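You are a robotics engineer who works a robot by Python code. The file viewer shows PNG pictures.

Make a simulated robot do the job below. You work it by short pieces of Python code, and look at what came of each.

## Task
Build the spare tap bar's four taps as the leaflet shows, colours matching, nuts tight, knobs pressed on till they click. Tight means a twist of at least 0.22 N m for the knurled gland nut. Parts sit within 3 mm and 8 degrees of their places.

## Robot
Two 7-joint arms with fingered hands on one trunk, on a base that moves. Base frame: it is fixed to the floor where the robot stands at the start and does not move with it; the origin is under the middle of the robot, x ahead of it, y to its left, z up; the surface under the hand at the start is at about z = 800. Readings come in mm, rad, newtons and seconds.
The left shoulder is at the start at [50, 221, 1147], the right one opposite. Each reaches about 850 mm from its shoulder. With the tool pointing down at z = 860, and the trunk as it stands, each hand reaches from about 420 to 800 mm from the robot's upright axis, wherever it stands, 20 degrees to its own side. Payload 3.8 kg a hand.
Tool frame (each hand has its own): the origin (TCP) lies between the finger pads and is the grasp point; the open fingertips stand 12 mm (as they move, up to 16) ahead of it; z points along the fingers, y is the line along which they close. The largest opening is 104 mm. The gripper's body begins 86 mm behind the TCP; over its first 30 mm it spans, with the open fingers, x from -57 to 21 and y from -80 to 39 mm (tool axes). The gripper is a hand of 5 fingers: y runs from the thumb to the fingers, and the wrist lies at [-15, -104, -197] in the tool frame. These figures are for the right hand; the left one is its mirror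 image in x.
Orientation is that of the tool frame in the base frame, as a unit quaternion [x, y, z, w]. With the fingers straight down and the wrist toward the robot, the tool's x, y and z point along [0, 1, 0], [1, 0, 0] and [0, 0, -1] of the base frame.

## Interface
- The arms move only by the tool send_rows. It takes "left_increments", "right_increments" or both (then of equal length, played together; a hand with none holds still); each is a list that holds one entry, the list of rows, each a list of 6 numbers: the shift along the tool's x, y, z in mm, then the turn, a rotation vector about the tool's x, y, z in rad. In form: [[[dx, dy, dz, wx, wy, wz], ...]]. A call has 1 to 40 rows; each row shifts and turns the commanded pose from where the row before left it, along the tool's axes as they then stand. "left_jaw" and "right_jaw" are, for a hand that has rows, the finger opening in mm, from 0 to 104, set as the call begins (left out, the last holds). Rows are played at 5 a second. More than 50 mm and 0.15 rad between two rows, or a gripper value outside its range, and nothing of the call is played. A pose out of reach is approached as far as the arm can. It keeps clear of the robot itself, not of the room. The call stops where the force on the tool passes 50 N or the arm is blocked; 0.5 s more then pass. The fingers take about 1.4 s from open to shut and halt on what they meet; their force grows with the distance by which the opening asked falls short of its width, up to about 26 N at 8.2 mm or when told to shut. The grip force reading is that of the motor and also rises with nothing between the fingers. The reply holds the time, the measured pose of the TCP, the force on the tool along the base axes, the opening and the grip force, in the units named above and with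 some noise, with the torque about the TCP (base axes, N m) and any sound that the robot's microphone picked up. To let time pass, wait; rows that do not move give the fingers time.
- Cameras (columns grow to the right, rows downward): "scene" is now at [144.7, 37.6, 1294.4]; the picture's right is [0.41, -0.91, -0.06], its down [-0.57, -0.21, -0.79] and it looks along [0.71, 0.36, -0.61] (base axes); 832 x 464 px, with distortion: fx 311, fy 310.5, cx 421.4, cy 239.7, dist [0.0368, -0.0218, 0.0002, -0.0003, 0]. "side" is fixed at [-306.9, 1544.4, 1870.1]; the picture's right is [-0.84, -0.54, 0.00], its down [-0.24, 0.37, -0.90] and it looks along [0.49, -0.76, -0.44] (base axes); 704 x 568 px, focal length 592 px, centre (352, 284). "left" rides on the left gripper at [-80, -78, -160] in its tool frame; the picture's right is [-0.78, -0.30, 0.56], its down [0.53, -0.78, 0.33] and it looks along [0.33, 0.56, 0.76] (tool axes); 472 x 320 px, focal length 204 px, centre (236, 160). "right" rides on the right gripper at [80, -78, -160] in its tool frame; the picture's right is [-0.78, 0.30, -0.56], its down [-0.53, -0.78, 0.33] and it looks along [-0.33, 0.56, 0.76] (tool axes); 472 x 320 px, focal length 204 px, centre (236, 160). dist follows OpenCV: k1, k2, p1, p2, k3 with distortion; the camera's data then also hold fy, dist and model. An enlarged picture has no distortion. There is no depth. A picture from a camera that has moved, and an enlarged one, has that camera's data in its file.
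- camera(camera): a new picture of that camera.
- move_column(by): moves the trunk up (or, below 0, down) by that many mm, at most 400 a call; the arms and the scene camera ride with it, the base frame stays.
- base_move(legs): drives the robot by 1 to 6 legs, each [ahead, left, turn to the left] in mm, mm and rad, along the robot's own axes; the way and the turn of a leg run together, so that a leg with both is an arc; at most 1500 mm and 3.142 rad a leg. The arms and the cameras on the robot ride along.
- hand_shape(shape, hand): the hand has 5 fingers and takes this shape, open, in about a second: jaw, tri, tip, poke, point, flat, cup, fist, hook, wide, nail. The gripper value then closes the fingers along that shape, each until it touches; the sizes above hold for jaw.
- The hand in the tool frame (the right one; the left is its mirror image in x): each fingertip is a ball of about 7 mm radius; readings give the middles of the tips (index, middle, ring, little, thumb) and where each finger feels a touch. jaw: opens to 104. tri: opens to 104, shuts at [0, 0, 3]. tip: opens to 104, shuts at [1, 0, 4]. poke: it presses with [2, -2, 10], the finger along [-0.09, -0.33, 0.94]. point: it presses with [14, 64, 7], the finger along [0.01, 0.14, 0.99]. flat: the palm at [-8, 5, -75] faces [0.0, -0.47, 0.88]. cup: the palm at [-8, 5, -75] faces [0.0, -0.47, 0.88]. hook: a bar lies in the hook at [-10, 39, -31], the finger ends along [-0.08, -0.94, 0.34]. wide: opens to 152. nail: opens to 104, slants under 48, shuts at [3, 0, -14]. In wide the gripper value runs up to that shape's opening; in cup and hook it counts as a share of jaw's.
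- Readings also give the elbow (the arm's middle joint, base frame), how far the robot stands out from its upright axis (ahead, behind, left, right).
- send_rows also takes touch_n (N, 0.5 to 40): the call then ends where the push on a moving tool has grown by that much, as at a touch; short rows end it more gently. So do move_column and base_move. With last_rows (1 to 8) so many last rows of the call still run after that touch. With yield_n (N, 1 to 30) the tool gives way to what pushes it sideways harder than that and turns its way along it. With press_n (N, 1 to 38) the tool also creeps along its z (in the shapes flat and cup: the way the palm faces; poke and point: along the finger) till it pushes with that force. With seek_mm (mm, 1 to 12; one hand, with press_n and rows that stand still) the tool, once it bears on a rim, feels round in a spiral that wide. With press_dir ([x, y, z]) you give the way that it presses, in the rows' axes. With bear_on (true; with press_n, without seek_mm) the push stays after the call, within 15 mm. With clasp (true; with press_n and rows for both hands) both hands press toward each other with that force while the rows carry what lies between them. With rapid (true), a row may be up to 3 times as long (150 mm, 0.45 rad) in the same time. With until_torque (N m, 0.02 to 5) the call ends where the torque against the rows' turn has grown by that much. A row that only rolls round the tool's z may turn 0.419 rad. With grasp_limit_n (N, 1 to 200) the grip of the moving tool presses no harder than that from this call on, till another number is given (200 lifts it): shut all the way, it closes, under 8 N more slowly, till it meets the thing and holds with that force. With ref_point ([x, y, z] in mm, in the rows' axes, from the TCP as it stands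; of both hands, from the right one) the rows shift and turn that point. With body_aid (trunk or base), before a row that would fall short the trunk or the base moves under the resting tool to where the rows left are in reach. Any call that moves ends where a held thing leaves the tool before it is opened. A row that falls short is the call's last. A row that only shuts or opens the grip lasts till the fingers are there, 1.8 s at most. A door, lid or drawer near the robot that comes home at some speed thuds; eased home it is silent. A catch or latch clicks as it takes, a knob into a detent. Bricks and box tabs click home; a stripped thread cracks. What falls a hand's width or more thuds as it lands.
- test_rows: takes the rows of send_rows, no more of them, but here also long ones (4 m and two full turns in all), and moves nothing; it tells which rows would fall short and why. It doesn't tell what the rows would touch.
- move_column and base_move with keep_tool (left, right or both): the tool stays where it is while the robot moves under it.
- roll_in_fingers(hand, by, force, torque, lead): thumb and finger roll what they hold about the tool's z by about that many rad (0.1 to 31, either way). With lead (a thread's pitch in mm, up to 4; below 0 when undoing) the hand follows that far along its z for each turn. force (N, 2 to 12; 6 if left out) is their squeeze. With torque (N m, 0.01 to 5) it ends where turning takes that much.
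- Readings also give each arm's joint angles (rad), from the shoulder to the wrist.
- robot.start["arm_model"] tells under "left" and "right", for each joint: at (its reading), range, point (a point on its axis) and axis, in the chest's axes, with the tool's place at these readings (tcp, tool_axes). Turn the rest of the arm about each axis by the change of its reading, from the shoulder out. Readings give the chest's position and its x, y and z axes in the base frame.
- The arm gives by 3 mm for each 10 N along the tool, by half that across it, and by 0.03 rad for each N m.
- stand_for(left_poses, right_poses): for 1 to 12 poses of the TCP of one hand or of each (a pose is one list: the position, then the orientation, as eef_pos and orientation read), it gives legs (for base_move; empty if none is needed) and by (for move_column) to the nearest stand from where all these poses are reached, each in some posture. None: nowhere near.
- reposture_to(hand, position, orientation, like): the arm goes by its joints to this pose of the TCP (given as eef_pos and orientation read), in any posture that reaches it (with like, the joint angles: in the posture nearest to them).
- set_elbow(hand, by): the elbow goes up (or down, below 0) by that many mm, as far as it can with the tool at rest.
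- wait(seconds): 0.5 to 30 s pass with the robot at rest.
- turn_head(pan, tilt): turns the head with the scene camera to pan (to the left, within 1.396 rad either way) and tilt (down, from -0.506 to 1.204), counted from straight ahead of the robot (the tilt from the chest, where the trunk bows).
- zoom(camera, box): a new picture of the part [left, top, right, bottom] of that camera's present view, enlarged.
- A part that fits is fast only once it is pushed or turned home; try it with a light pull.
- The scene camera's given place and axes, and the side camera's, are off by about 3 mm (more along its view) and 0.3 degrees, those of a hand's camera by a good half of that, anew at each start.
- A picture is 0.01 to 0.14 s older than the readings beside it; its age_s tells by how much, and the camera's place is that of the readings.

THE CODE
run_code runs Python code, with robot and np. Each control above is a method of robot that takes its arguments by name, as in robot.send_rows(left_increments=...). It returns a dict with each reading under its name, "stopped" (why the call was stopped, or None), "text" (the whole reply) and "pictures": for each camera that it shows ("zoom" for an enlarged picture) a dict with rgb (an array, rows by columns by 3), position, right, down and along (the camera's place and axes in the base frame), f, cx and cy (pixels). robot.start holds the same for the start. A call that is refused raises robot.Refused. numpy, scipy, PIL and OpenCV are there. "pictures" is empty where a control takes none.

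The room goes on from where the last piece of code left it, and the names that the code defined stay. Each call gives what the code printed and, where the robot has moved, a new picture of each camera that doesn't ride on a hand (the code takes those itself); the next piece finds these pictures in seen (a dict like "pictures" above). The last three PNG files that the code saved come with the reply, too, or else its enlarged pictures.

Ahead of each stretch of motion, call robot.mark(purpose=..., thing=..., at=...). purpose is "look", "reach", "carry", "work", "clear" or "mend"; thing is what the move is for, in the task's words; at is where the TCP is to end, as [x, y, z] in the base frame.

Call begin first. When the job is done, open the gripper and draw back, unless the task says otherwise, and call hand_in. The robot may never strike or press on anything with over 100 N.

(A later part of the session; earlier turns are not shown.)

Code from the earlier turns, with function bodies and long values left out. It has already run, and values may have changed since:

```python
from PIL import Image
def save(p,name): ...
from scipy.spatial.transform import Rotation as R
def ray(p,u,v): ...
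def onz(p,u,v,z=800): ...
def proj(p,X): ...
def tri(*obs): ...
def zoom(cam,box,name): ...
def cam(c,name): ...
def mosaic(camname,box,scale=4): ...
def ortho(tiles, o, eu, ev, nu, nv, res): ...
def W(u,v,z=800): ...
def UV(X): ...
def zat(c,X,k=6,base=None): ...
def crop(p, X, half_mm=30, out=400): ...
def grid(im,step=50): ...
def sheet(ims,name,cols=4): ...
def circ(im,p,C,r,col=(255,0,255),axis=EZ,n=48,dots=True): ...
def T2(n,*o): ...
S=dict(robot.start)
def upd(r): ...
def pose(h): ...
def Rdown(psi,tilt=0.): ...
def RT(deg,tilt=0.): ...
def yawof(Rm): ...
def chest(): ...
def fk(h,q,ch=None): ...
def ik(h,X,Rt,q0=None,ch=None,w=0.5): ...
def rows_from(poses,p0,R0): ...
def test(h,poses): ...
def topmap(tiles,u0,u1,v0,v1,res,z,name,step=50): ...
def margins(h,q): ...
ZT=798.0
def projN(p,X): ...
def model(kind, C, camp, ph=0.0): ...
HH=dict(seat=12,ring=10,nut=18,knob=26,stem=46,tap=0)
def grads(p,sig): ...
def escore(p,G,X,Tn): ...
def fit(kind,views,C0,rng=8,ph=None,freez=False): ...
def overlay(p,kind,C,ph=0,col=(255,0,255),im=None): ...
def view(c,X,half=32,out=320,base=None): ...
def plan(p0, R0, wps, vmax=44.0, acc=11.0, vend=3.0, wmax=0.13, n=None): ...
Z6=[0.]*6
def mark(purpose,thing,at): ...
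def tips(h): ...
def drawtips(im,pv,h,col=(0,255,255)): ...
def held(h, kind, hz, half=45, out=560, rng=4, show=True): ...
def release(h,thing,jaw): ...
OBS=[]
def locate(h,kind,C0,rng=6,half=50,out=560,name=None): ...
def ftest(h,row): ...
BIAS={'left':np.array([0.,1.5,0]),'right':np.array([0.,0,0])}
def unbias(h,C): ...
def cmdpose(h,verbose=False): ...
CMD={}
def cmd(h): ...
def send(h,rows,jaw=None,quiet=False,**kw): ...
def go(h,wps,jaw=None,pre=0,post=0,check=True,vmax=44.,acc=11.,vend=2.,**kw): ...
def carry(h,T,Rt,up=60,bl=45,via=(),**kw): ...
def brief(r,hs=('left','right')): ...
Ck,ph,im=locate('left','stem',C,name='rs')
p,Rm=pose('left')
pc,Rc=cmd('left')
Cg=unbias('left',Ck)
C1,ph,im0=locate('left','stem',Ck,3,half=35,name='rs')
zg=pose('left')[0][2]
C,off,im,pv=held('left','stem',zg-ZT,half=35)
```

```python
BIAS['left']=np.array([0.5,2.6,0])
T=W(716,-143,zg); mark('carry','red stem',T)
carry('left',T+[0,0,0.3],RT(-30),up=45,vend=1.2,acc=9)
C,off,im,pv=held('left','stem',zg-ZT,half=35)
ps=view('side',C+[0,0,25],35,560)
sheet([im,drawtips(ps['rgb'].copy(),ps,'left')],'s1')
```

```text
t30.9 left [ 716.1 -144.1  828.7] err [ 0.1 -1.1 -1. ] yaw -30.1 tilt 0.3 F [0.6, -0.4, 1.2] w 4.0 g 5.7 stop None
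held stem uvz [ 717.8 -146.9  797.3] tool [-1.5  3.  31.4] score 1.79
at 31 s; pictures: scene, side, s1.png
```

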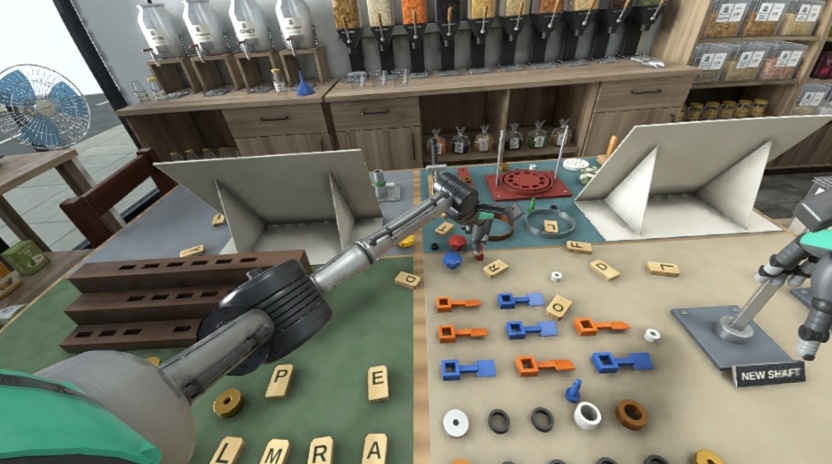

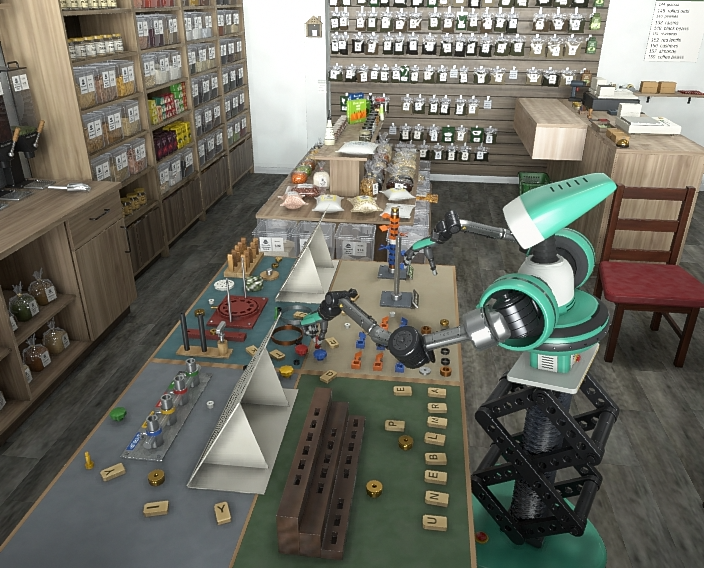

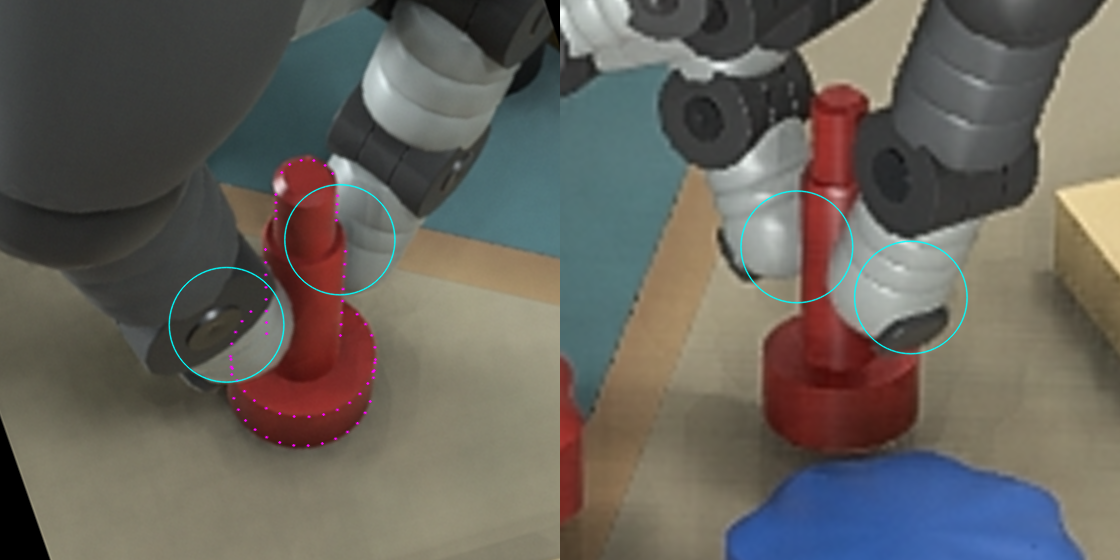

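```python
release('left','red stem',28)
C=W(385.5,-232,ZT)
mark('reach','blue stem',C+[0,0,32])
p,Rm=cmd('left')
go('left',[(p+[0,0,62],None,32),(C+[0,0,95],RT(-50),30),(C+[0,0,60],None)],acc=9)
Ck,ph,im=locate('left','stem',C,name='bs',half=35)
Cg=unbias('left',Ck)
go('left',[(Cg+[0,0,50],None,8),(Cg+[0,0,32.5],None)],vmax=12,acc=5,vend=1.5,check=False)
C1,ph,im0=locate('left','stem',Ck,3,half=35,name='bs')
print('tool',pose('left')[1].inv().apply(C1-pose('left')[0]))
sheet([im,im0],'s1')
```

```text
t35.9 left [ 384.7 -232.1  858.5] err [-0.8 -0.1  0.5] yaw -50.1 tilt 0.2 F [0.8, -0.2, -0.4] w 26.3 g 0.0 stop None
seen stem [ 386.4 -231.6  798. ] phase -25.0 score 2.15 vs guess [0.9 0.4]
t37.0 left [ 384.4 -229.9  829.1] err [ 0.   0.1 -1.4] yaw -50.1 tilt 0.2 F [-0.5, -0.2, -0.7] w 26.3 g 0.0 stop None
seen stem [ 387.5 -232.   798. ] phase -25.9 score 2.03 vs guess [ 1.1 -0.4]
tool [ 1.   3.5 31.1]
at 37 s; pictures: scene, side, s1.png
```

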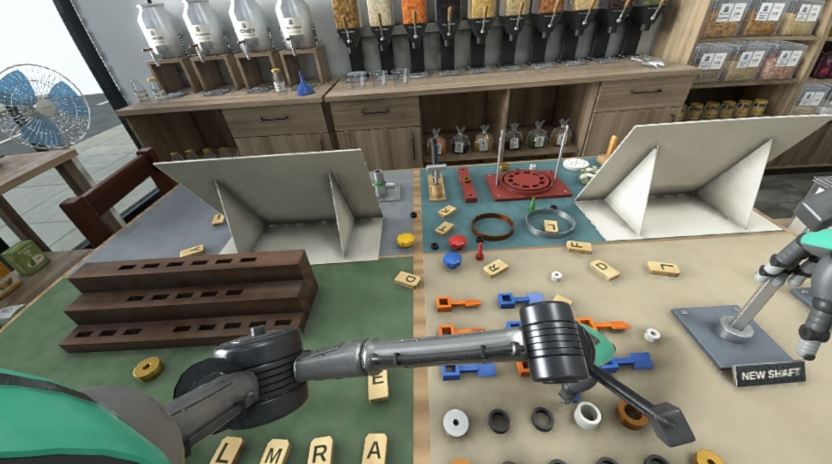

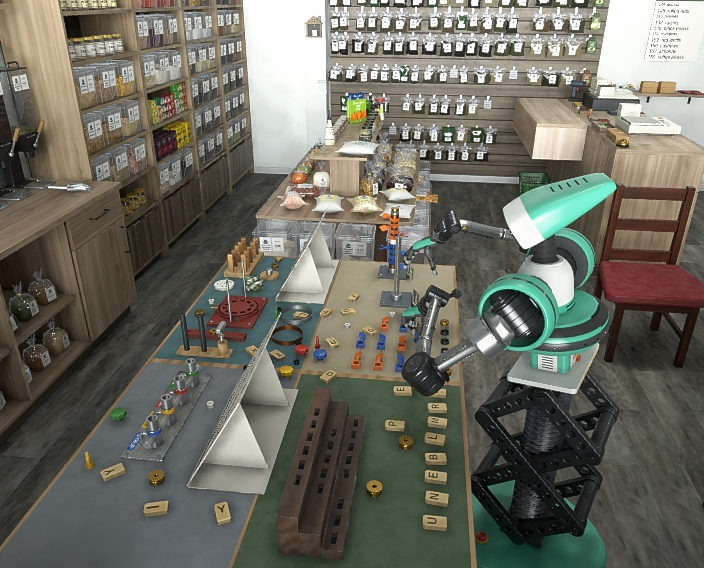

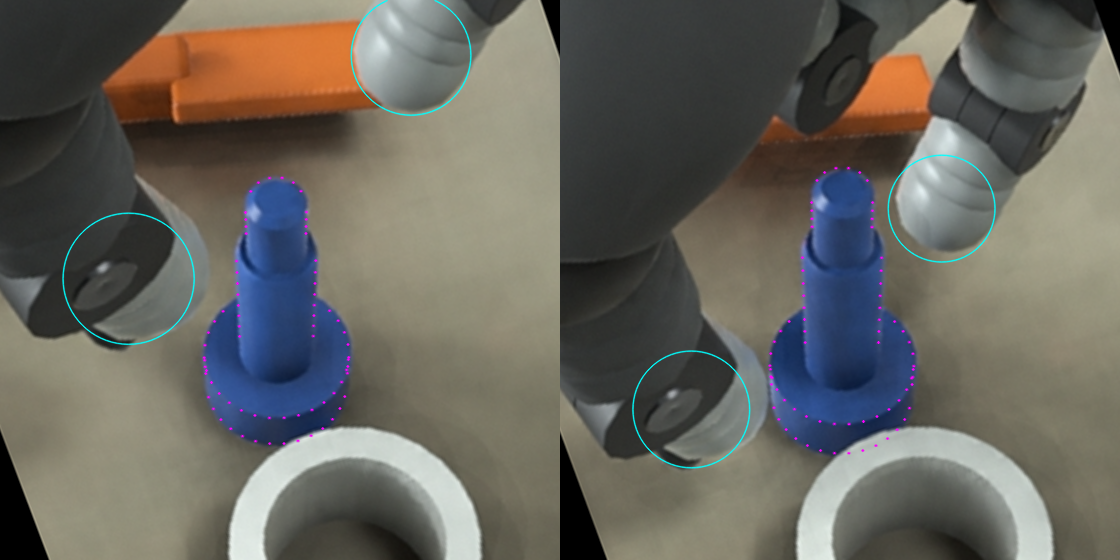

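```python
send('left',[Z6],jaw=0,grasp_limit_n=6)
zg=pose('left')[0][2]
C,off,im,pv=held('left','stem',zg-ZT,half=35); print(S['left_fingertips'][0],S['left_fingertips'][4],S.get('left_touch'))
if S['left_grip_width']>4:
    T=W(715,-8,zg+0.8); mark('carry','blue stem',T)
    carry('left',T,RT(-18),up=48,vend=1.2,acc=9)
    C,off,im2,pv=held('left','stem',zg-ZT,half=35); print(S['left_fingertips'][0],S['left_fingertips'][4],S.get('left_touch'))
    sheet([im,im2],'s1')
```

```text
t38.6 left [ 384.3 -229.8  829.3] err [-0.1  0.1 -1.2] yaw -50.1 tilt 0.2 F [-0.3, -0.9, 0.9] w 5.3 g 6.0 stop None
held stem uvz [ 387.2 -232.1  798. ] tool [ 0.7  3.6 31.3] score 1.51
[-1.4, 10.0, 4.6] [0.6, -10.7, 3.2] [[-0.8, 4.9, 4.1], None, None, None, [-0.5, -4.5, 3.2]]
t42.3 left [715.7  -7.2 830.8] err [0.7 0.8 0.7] yaw -18.0 tilt 0.1 F [0.2, 0.3, 0.4] w 5.2 g 5.6 stop None
held stem uvz [717.3  -9.7 799.5] tool [-2.   2.2 31.3] score 1.7
[-1.3, 9.1, 3.5] [0.6, -10.7, 3.2] [[-0.8, 5.7, 4.2], None, None, None, [-0.1, -5.6, 3.4]]
at 42 s; pictures: scene, side, s1.png
```

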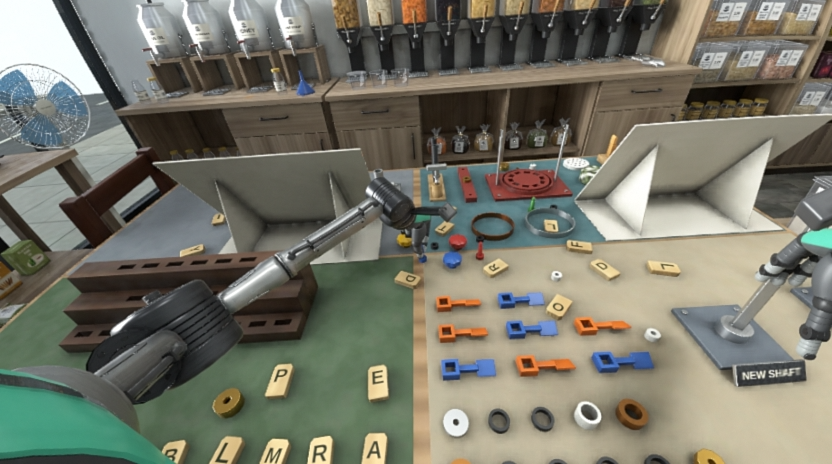

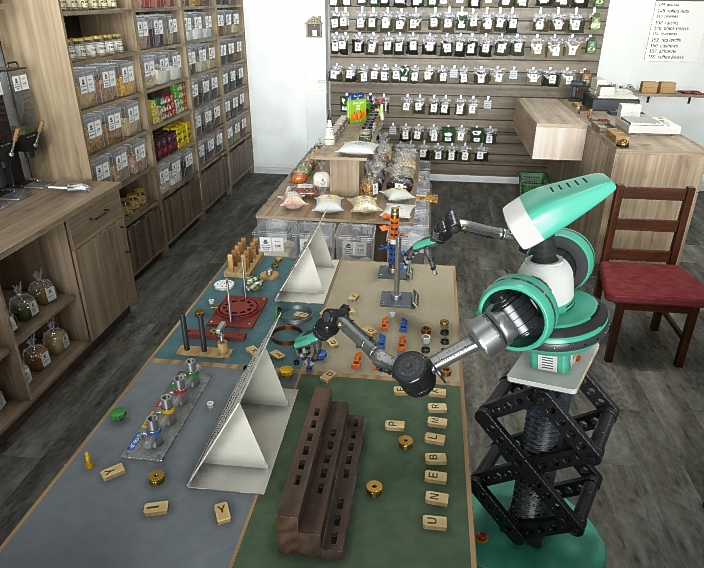

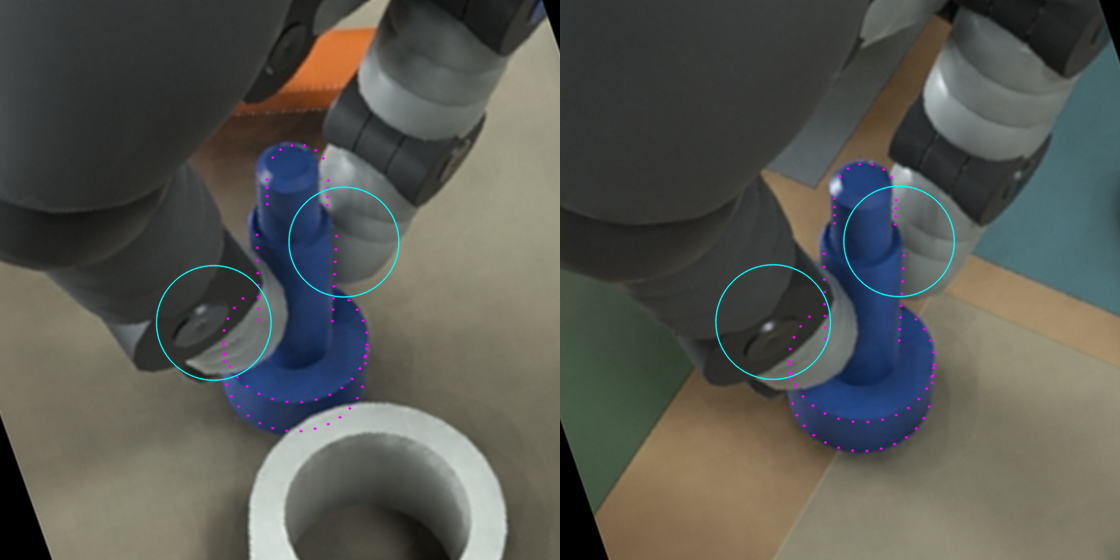

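```python
np.set_printoptions(precision=2,suppress=True)
for o in OBS: print(o['name'],o['pose'][1].inv().apply(o['cam']-o['pose'][0]))
q=robot.camera(camera='left')['pictures']['left']; p,Rm=pose('left'); pc,Rc=cmd('left')
print(Rm.inv().apply(q['position']-p),1000*Rm.inv().apply(q['along']),1000*Rm.inv().apply(q['right']))
print(Rc.inv().apply(q['position']-pc),1000*Rc.inv().apply(q['along']),1000*Rc.inv().apply(q['right']))
pf,Rf,_=fk('left',S['left_joint angles']); print('fk',pf-p)
np.set_printoptions(precision=1,suppress=True)
z1=zoom('left',[196,135,275,188],'a1')
ps=view('scene',W(715,-8,820),35,560); sheet([drawtips(ps['rgb'].copy(),ps,'left')],'s1')
```

```text
bk [ -80.26  -77.75 -159.38]
rs [ -79.98  -76.78 -160.05]
rs [ -79.5   -75.71 -160.17]
bs [ -78.79  -77.59 -159.16]
bs [ -79.6   -77.42 -161.06]
[ -80.68  -77.25 -159.52] [331.52 556.94 761.57] [-776.1  -298.03  555.83]
[ -79.82  -77.09 -160.  ] [332.24 558.25 760.3 ] [-775.21 -297.59  557.3 ]
fk [ 0.64 -0.44  0.11]
at 42 s; pictures: a1.png, s1.png
```

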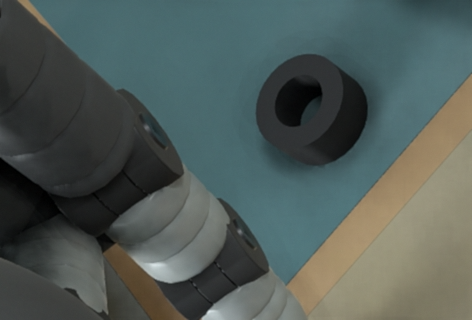

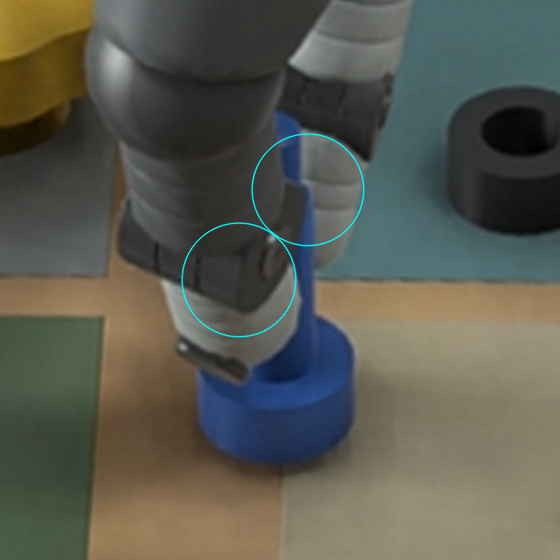

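```python
z=robot.zoom(camera='side',box=[240,350,480,568])['pictures']['zoom']
def height(p,foot,top):
    F=onz(p,*foot,ZT); o,d=ray(p,*top); t=np.dot((F-o)[:2],d[:2])/np.dot(d[:2],d[:2]); return UV(F),(o+t*d)[2]-ZT
print(height(z,(140,528),(136,433)),height(z,(195,535),(194,478)),height(z,(307,546),(309,523)))
s2=robot.zoom(camera='scene',box=[40,230,340,400])['pictures']['zoom']; Image.fromarray(grid(s2['rgb'])).save('a1.png')
MT={'left':np.array([-79.9,-77.1,-159.9]),'right':np.array([80.6,-77.1,-160.4])}
def _MR(al,rt):
    al=np.array(al)/np.linalg.norm(al); rt=np.array(rt)-al*(al@np.array(rt)); rt/=np.linalg.norm(rt); return R.from_matrix(np.c_[rt,np.cross(al,rt),al])
MR={'left':_MR([333.6,556.2,761.0],[-775.6,-296.6,557.2]),'right':_MR([-333.6,556.0,761.2],[-775.6,296.8,-557.0])}
def campose(h,q=None):
    q=q or robot.camera(camera=h)['pictures'][h]
    Rc=R.from_matrix(np.c_[q['right'],q['down'],q['along']]); Rm=Rc*MR[h].inv(); return q['position']-Rm.apply(MT[h]),Rm
for h in('left','right'): print(UV(campose(h)[0]),UV(pose(h)[0]),UV(cmd(h)[0]))
def testpath(h,wps,shift=np.zeros(3)):
    p0,R0=cmd(h); wps=[(np.array(w[0])+shift,)+tuple(w[1:]) for w in wps]
    ps=plan(p0,R0,wps); ps=ps[::max(1,len(ps)//39+1)]+ps[-1:]
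    return robot.test_rows(**{h+'_increments':[rows_from(ps[:40],p0,R0)]})['text'].split('\n')[0]
sh=W(0,150,0)
for yaw in (0,20,45):
    print(yaw,testpath('left',[(W(690,-100,900),RT(-15),30),(W(590,200,960),RT(yaw/2),80),(W(455,477,930),RT(yaw),30),(W(455,477,812),None)],sh))
    print(yaw,'D',testpath('left',[(W(690,-100,900),RT(-15),30),(W(480,200,900),RT(yaw/2-15),80),(W(390,301,870),RT(yaw-20),30),(W(390,301,812),None)],sh))
```

```text
(array([649.2, 668.5, 798. ]), np.float64(106.84845429208372)) (array([602.9, 669.1, 798. ]), np.float64(64.99090248574032)) (array([510.5, 667.3, 798. ]), np.float64(26.553176729700454))
[715.4  -8.3 830.3] [715.7  -7.2 830.8] [715.   -8.  830.1]
[ 388.  -440.3  980.5] [ 387.7 -440.9  980. ] [ 387.4 -439.9  981. ]
0 every row is in reach
0 D every row is in reach
20 every row is in reach
20 D every row is in reach
45 every row is in reach
45 D every row is in reach
at 42 s; pictures: scene, side, a1.png
```

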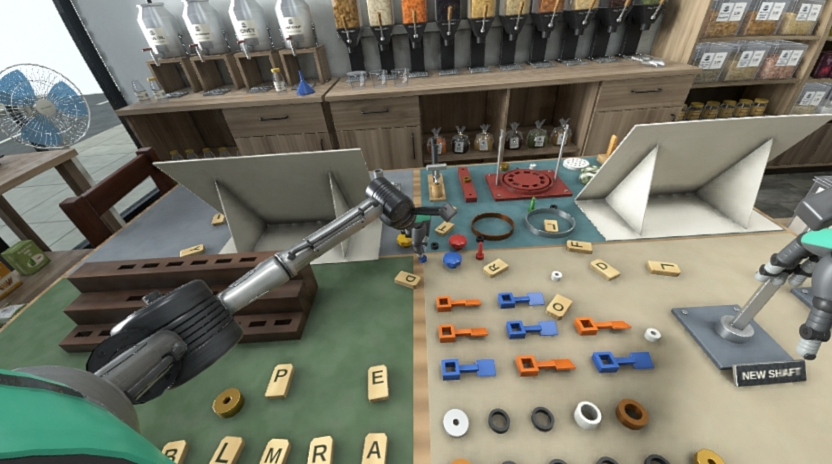

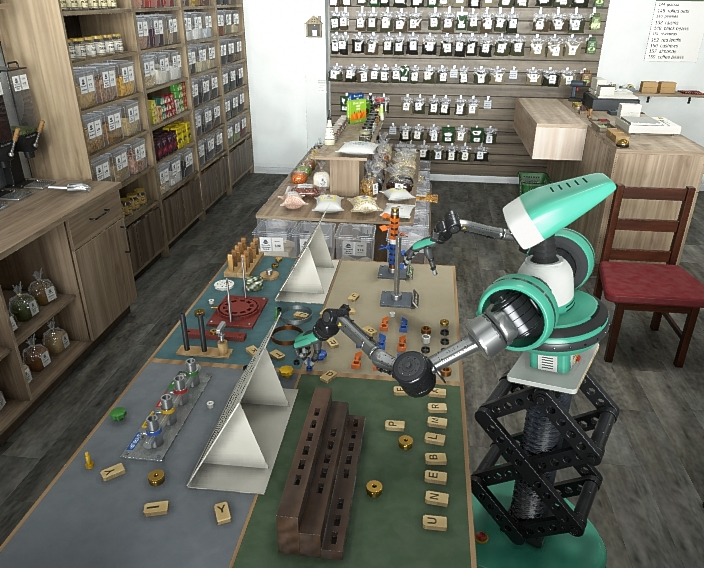

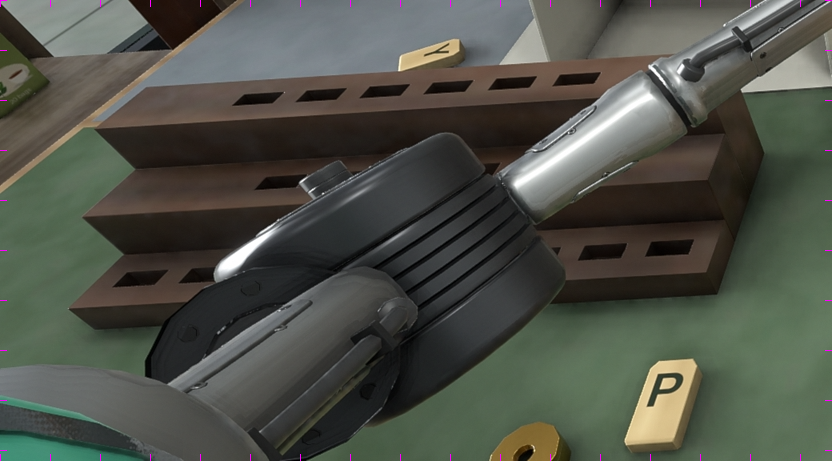

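```python
def send2(rl,rr,lj=None,rj=None,**kw):
    n=max(len(rl),len(rr)); rl=rl+[Z6]*(n-len(rl)); rr=rr+[Z6]*(n-len(rr))
    a=dict(left_increments=[rl],right_increments=[rr])
    if lj is not None: a['left_jaw']=float(lj)
    if rj is not None: a['right_jaw']=float(rj)
    c={h:CMD.get(h) for h in('left','right')}; CMD.clear()
    r=upd(robot.send_rows(**a,**kw))
    if not r['stopped'] and 'short' not in r['text'] and not any(k in kw for k in('press_n','yield_n','touch_n')):
        for h,rows in(('left',rl),('right',rr)):
            if c[h] is None: continue
            p,Rm=c[h]
            for w in rows: p=p+Rm.apply(w[:3]); Rm=Rm*R.from_rotvec(w[3:])
            CMD[h]=(p,Rm)
    brief(r); return r
def rows2(wl,wr,same=True,**k):
    cl,cr=cmd('left'),cmd('right'); pl=plan(*cl,wl,**k); pr=plan(*cr,wr,**k)
    if same:
        n=max(len(pl),len(pr)); pl=plan(*cl,wl,n=n,**k); pr=plan(*cr,wr,n=n,**k)
    return rows_from(pl,*cl),rows_from(pr,*cr)
def go2(wl,wr,lj=None,rj=None,same=True,vmax=44.,acc=10.,vend=2.,dry=False,**kw):
    rl,rr=rows2(wl,wr,same,vmax=vmax,acc=acc,vend=vend); n=max(len(rl),len(rr))
    t=robot.test_rows(left_increments=[rl+[Z6]*(n-len(rl))],right_increments=[rr+[Z6]*(n-len(rr))])['text']
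    if dry: print(n,t.split('\n')[0]); return
    if not t.startswith('every row'): raise RuntimeError(t)
    return send2(rl,rr,lj,rj,**kw)
CC=W(455.5,476,800); CF=W(481,-407,800)
pl=cmd('left')[0]
wl=[(pl+[0,0,70],None,35),(W(600,230,965),RT(-25),90),(CC+[0,0,130],RT(-38),70),(CC+[0,0,42],None)]
wr=[(CF+[0,0,90],RT(-19),50),(CF+[0,0,36],None)]
go2(wl,wr,dry=True)
q=np.array(S['left_joint angles'])
for X,Rm in plan(*cmd('left'),wl)[::3]:
    q,e=ik('left',X,Rm,q); print(UV(X),round(e,1),np.round(q,2).tolist(),UV(fk('left',q)[2][3]))
```

```text
20 every row is in reach
[715.   -8.  838.6] 0.0 [0.96, 0.73, -0.74, 1.4, 0.66, -1.16, 0.57] [ 382.9  264.5 1004.5]
[698.4  26.3 909.5] 0.0 [0.96, 0.86, -0.63, 1.59, 0.77, -1.31, 0.53] [ 378.7  299.5 1024.1]
[642.6 141.8 940.9] 0.0 [0.5, 1.31, -0.24, 1.89, 1.11, -1.18, 0.45] [ 309.2  410.2 1079.7]
[582.9 257.8 957.7] 0.0 [-0.1, 0.93, 0.72, 2.02, 1.12, -1.51, -0.03] [228.6 409.  985.9]
[517.  371.3 944.9] 0.0 [-0.25, 0.72, 1.12, 1.96, 1.25, -1.68, -0.49] [169.9 399.3 953.8]
[459.3 469.5 899.5] 0.0 [-0.34, 0.62, 1.34, 1.75, 1.32, -1.76, -0.91] [133.8 395.7 947.6]
[455.5 476.  842. ] 0.0 [-0.35, 0.54, 1.27, 1.69, 1.27, -1.67, -1.03] [121.2 381.5 934. ]
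at 42 s; pictures: scene, side
```

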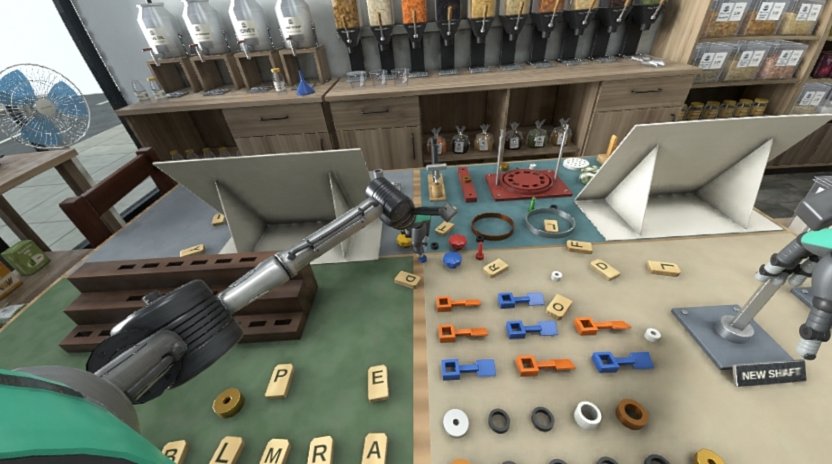

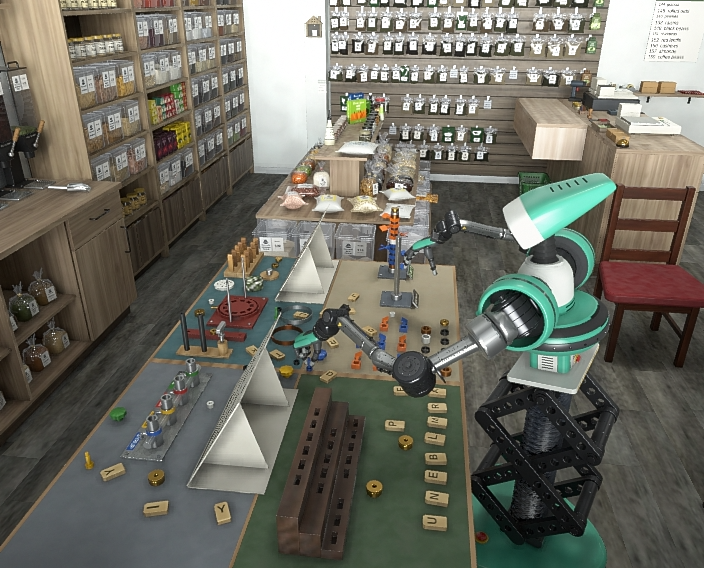

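```python
release('left','blue stem',30)
mark('reach','white seat',CF+[0,0,14])
r=upd(robot.hand_shape(shape='tip',hand='right')); CMD['right']=None
mark('reach','gland nut',CC+[0,0,16])
go2(wl,wr,rj=36)
ZT=800.0
Cn,phn,im1=locate('left','nut',CC,name='nC')
Cs,ph,im2=locate('right','seat',CF,name='wF',half=35)
print(S['left_joint angles'],UV(S['left_elbow']))
sheet([im1,im2],'s1')
```

```text
t50.3 left [454.8 476.9 841.6] err [-0.7  0.9 -0.4] yaw -37.8 tilt 0.1 F [-0.4, 1.0, -0.4] w 28.1 g 0.0 stop None
t50.3 right [ 480.4 -407.7  837. ] err [-0.6 -0.7  1. ] yaw -19.0 tilt 0.1 F [-0.1, -0.2, 0.0] w 34.3 g 0.0 stop None
seen nut [461.6 470.5 800. ] phase -8.6 score 2.23 vs guess [ 6.1 -5.5]
seen seat [ 482.3 -408.7  800. ] phase -24.6 score 2.9 vs guess [ 1.3 -1.7]
[1.494, 2.265, -1.833, 1.682, 2.358, -0.794, -1.255] [  95.5  468.9 1175.3]
at 50 s; pictures: scene, side, s1.png
```

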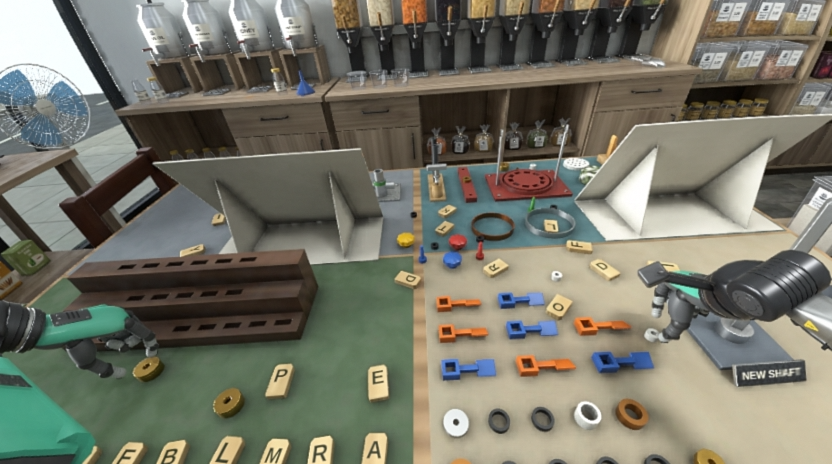

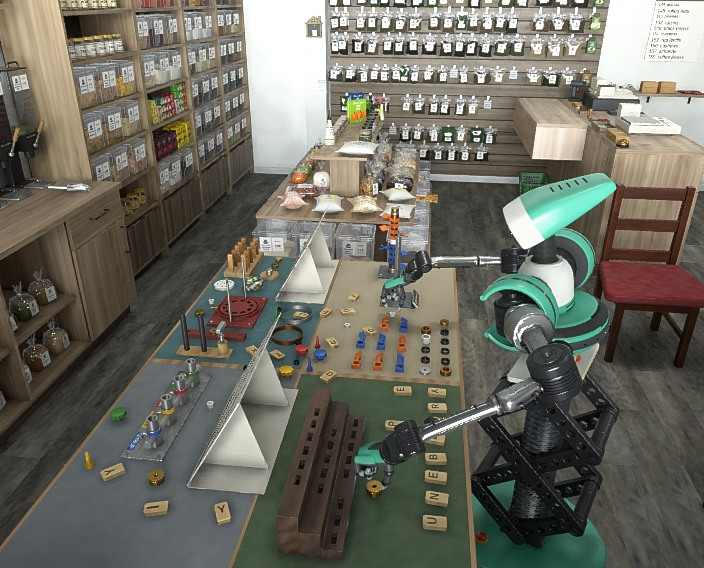

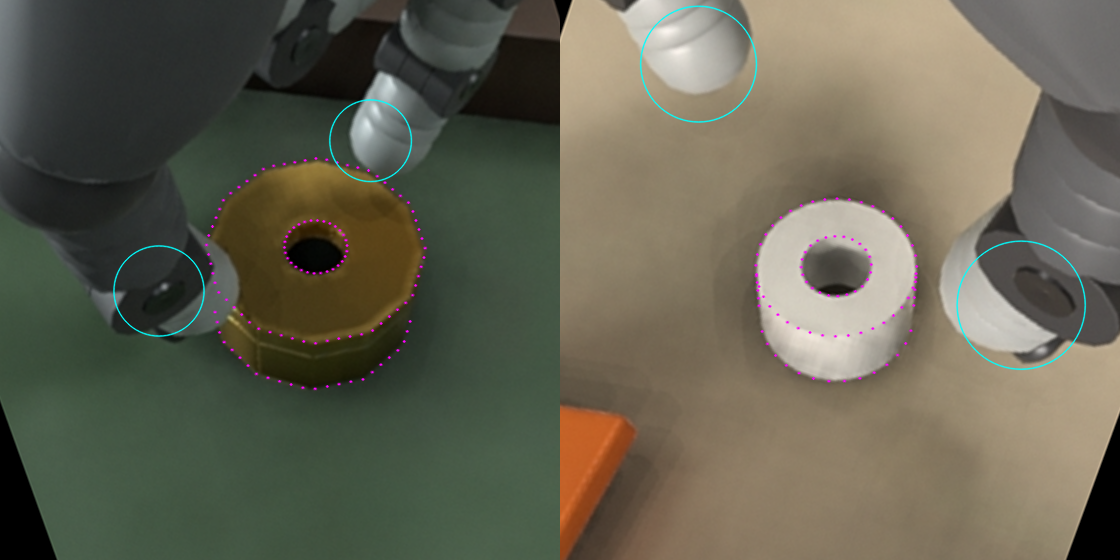

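```python
BIAS['left']=np.array([0.,2.0,0]); BIAS['right']=np.array([-1.0,2.6,0])
Gl=unbias('left',Cn); Gr=unbias('right',Cs)
go2([(Gl+[0,0,36],None,5),(Gl+[0,0,15],None)],[(Gr+[0,0,30],None,5),(Gr+[0,0,16],None)],lj=52,vmax=9,acc=3,vend=2)
C1,ph,im1=locate('left','nut',Cn,3,name='nC'); C2,ph,im2=locate('right','seat',Cs,3,half=35,name='wF')
for h,C in(('left',C1),('right',C2)): p,Rm=campose(h); print(h,Rm.inv().apply(C-p))
mark('reach','white seat',Gr+[0,0,11])
r=send('right',[[0,0,1.5,0,0,0]]*6,touch_n=1.5)
print(UV(campose('right')[0]),S['right_fingertips'],S.get('right_touch'),UV(cmd('right')[0]))
sheet([im1,im2],'s1')
```

```text
t51.9 left [461.2 472.  813.3] err [ 1.2  0.3 -1.7] yaw -37.8 tilt 0.1 F [-0.6, 0.2, 0.1] w 51.1 g 0.0 stop None
t51.9 right [ 481.2 -407.7  815.7] err [ 1.  -0.9 -0.3] yaw -19.0 tilt 0.3 F [0.7, -0.2, -0.5] w 34.3 g 0.0 stop None
seen nut [460.5 470.9 800. ] phase -9.3 score 2.25 vs guess [-1.2  0.4]
seen seat [ 482.5 -407.8  800. ] phase -26.8 score 2.86 vs guess [0.2 0.8]
left [ 0.8 -0.5 14.2]
right [ 1.3  2.4 15.2]
t53.3 right [ 480.8 -406.8  812.4] err  yaw -19.0 tilt 0.1 F [0.0, 0.2, 1.8] w 34.5 g 0.0 stop stopped in row 5 (right hand): the force on the tool changed by as much as was asked; the commanded pose now lies on the row's line, as far along as the tool got
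    stopped in row 5 (right hand): the force on the tool changed by as much as was asked; the commanded pose now lies on the row's line, as far along as the tool got
[ 479.9 -407.   811.5] [[0.2, 24.5, 3.6], [-8.5, -3.0, -46.9], [-25.8, -7.0, -56.0], [-37.0, -8.8, -62.0], [-0.7, -25.5, 2.2]] [[3.0, 26.9, 13.1], None, None, None, None] [ 480.1 -407.6  813. ]
at 53 s; pictures: scene, side, s1.png
```

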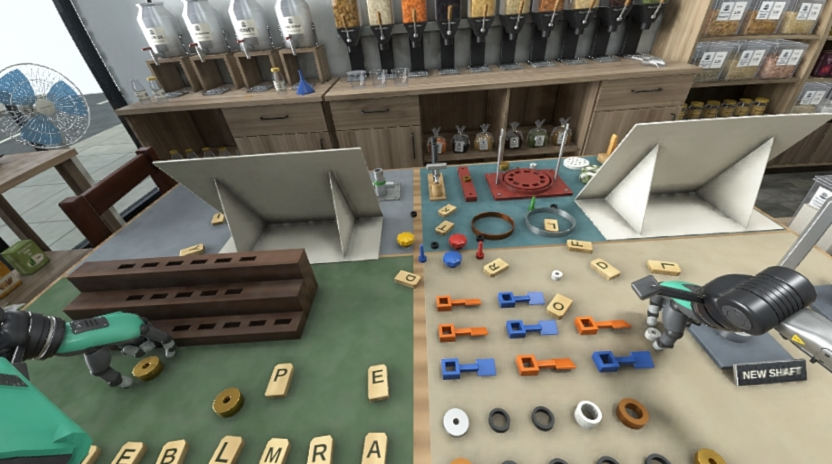

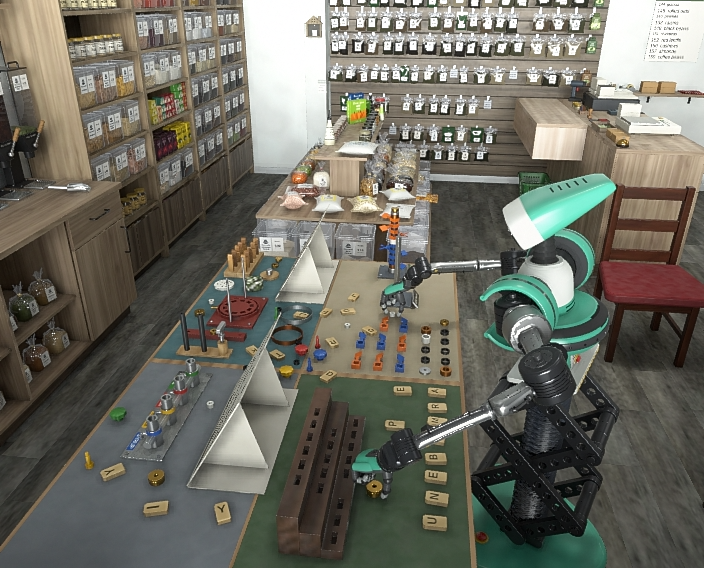

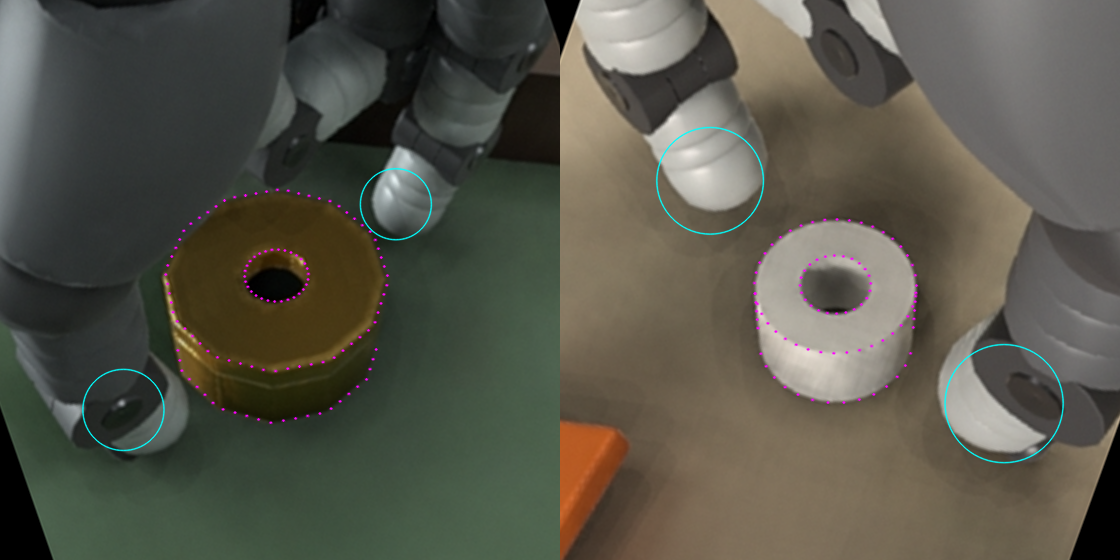

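```python
def held(h,kind,hz,half=35,out=480,rng=4,axis_tool=True):
    q=robot.camera(camera=h)['pictures'][h]; p,Rm=campose(h,q); C0=p+Rm.apply([BIAS[h][0],BIAS[h][1],hz])
    pv=view(h,C0+[0,0,HH[kind]/2+4],half,out,base=q)
    C,ph,s_=fit(kind,[pv],C0,rng); off=Rm.inv().apply(C-p)
    tc=S.get(h+'_touch'); tc=[t for t in tc if t is not None] if tc else tc
    print('held',kind,'uvz',UV(C),'tool',off,'score',round(s_,2),'touch',tc)
    return C,off,overlay(pv,kind,C,ph),pv
pc,Rc=cmd('right'); d=Rc.inv().apply(np.r_[unbias('right',C2)[:2],814.2]-pc)
send2([Z6],[[float(x) for x in d]+[0,0,0]],lj=0,rj=0,grasp_limit_n=7)
HZ={}
HZ['left']=campose('left')[0][2]-ZT; HZ['right']=campose('right')[0][2]-ZT; print(HZ)
_,offl,im1,_=held('left','nut',HZ['left'],half=40); _,offr,im2,_=held('right','seat',HZ['right'],half=28)
ps=view('scene',C2+[0,0,10],28,480)
sheet([im1,im2,ps['rgb']],'s1')
```

```text
t53.9 left [461.  472.3 813. ] err [ 1.   0.6 -2. ] yaw -37.8 tilt 0.1 F [-0.2, 0.5, 0.5] w 40.7 g 0.1 stop None
t53.9 right [ 480.4 -406.7  813.6] err [ 0.  -0.7 -0.6] yaw -19.0 tilt 0.3 F [-0.9, 0.1, -0.2] w 20.8 g 0.1 stop None
{'left': np.float64(13.909660674298266), 'right': np.float64(12.64370325092591)}
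held nut uvz [460.5 470.7 800. ] tool [ 0.6  0.1 13.9] score 2.28 touch [[-0.2, -20.7, 2.9]]
held seat uvz [ 482.2 -407.7  800. ] tool [ 0.6  2.1 12.6] score 2.63 touch [[3.0, 26.9, 13.1]]
at 54 s; pictures: scene, side, s1.png
```

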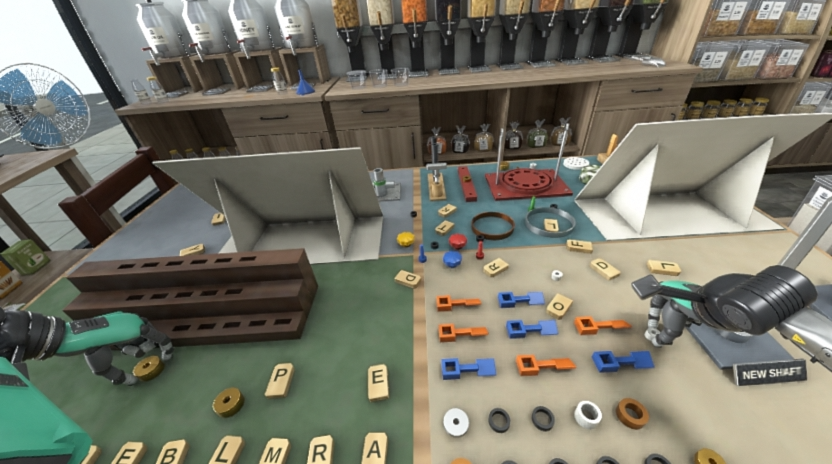

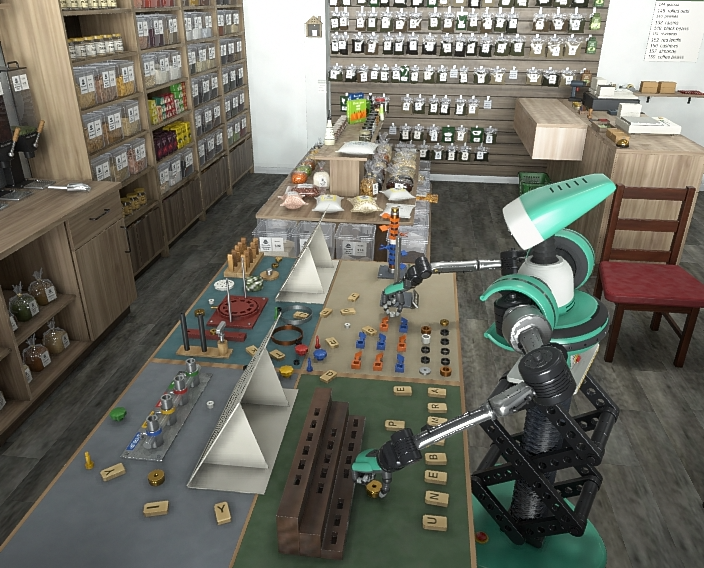

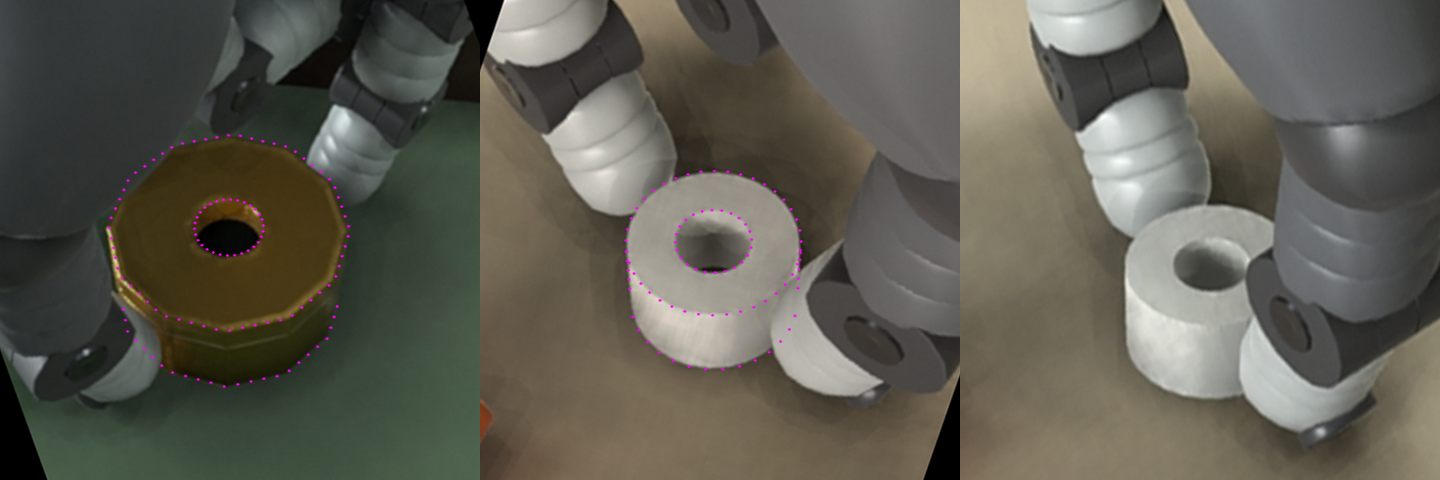

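```python
send2([Z6]*2,[Z6]*2,lj=0,rj=0,grasp_limit_n=7)
HZ['left']=campose('left')[0][2]-ZT; HZ['right']=campose('right')[0][2]-ZT; print(HZ)
_,offl,im1,_=held('left','nut',HZ['left'],half=40); _,offr,im2,_=held('right','seat',HZ['right'],half=28)
ps=view('scene',C2+[0,0,10],28,480)
print(S['right_fingertips'])
sheet([im1,im2,ps['rgb']],'s1')
```

```text
t55.0 left [461.  472.3 812.9] err [ 1.   0.6 -2.1] yaw -37.8 tilt 0.1 F [-0.2, 1.0, -0.1] w 33.1 g 6.6 stop None
t55.0 right [ 480.5 -406.7  813.9] err [ 0.2 -0.6 -0.3] yaw -19.0 tilt 0.1 F [-0.2, 0.6, 0.4] w 11.0 g 6.8 stop None
{'left': np.float64(13.733878083019704), 'right': np.float64(12.866710920884202)}
held nut uvz [460.8 470.1 800. ] tool [ 0.3  0.5 13.7] score 2.25 touch [[-0.4, 17.3, 3.4], [-0.3, -20.1, 3.1]]
held seat uvz [ 482.5 -406.9  800. ] tool [ 1.4  2.  12.9] score 2.36 touch [[1.4, 8.9, 5.0], [1.4, -10.6, 2.5]]
[[0.4, 12.9, 5.1], [-9.4, -3.2, -52.8], [-25.9, -6.4, -61.6], [-35.6, -8.7, -67.4], [0.0, -15.7, 2.9]]
at 55 s; pictures: scene, side, s1.png
```

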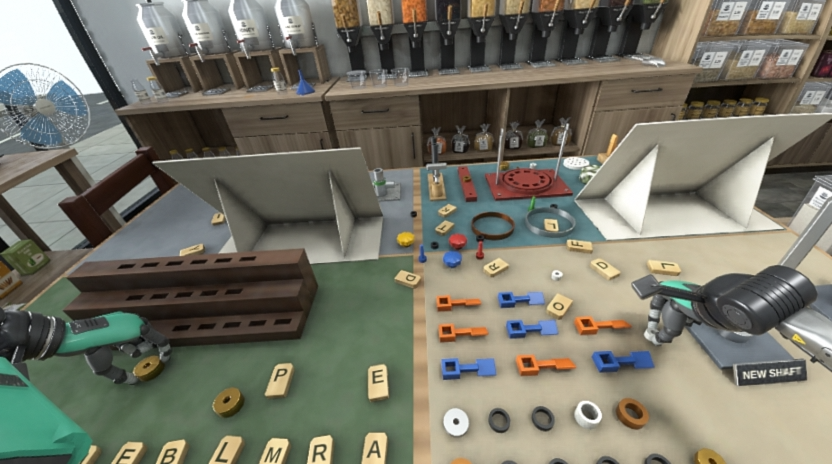

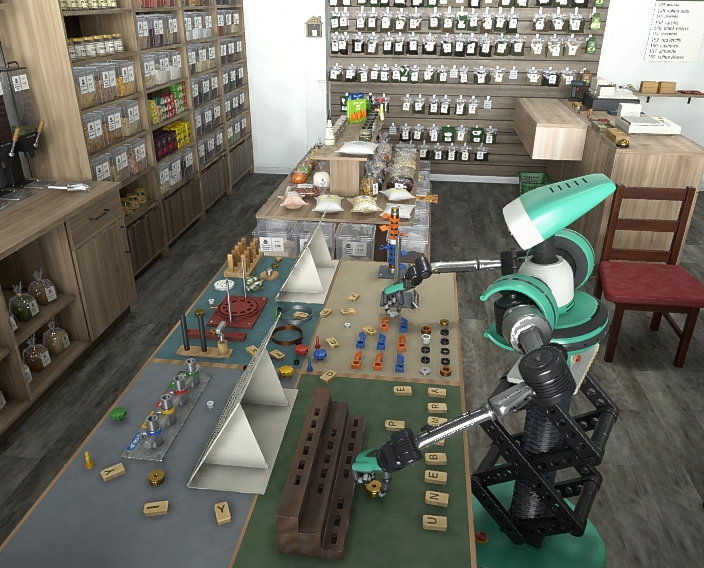

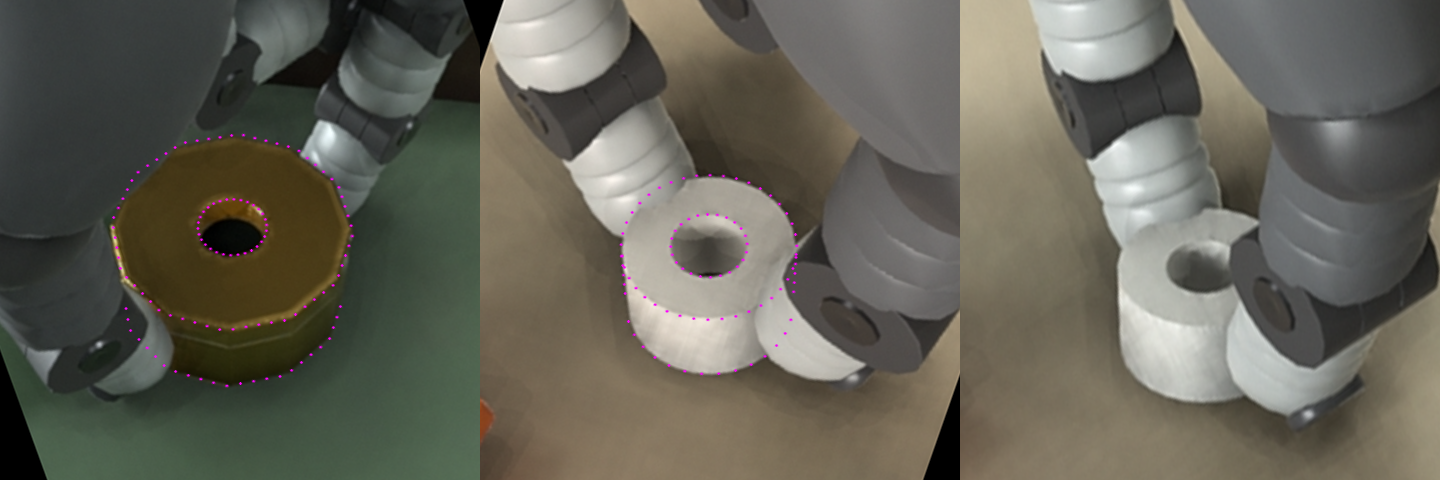

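```python
BIAS['left']=np.array([0.6,1.9,0]); BIAS['right']=np.array([0.0,2.8,0])
pl=cmd('left')[0]; pr=cmd('right')[0]
wl=[(pl+[0,0,125],None,70),(W(595,230,970),RT(-25),100),(W(738,-72,895),RT(-23))]
wr=[(pr+[0,0,90],None,60),(np.array([425,-195,985.]),Rdown(0))]
mark('carry','gland nut',W(738,-222,815))
go2(wl,wr,vmax=40,acc=8)
print(S['left_joint angles'],UV(S['left_elbow']),UV(S['right_elbow']),S['stands out'],S['chest position'])
_,o1,im1,_=held('left','nut',HZ['left'],half=40); _,o2,im2,_=held('right','seat',HZ['right'],half=28)
sheet([im1,im2],'s1')
```

```text
t60.1 left [742.3 -73.3 892.2] err [ 4.3 -1.3 -2.8] yaw -23.1 tilt 0.3 F [0.1, 0.4, -1.6] w 32.7 g 6.9 stop None
t60.1 right [ 303.4 -355.7  983.3] err [ 0.6  0.6 -1.7] yaw -24.9 tilt 0.2 F [-0.3, -0.1, -0.4] w 10.6 g 7.1 stop None
[1.148, 0.501, -0.682, 1.164, 0.632, -1.237, 0.379] [ 405.3  192.8 1023.2] [ -55.4 -509.4 1096.5] [750.0, 316.0, 421.0, 558.0] [11.6, -0.4, 1149.8]
held nut uvz [741.7 -71.3 878. ] tool [ 0.5  0.4 13.7] score 2.02 touch [[-0.2, 17.9, 4.7], [0.0, -19.6, 3.0]]
held seat uvz [ 304.7 -356.2  970.5] tool [ 1.2  1.8 12.9] score 1.89 touch [[2.3, 7.8, 4.9], [0.5, -11.3, 3.2]]
at 60 s; pictures: scene, side, s1.png
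```

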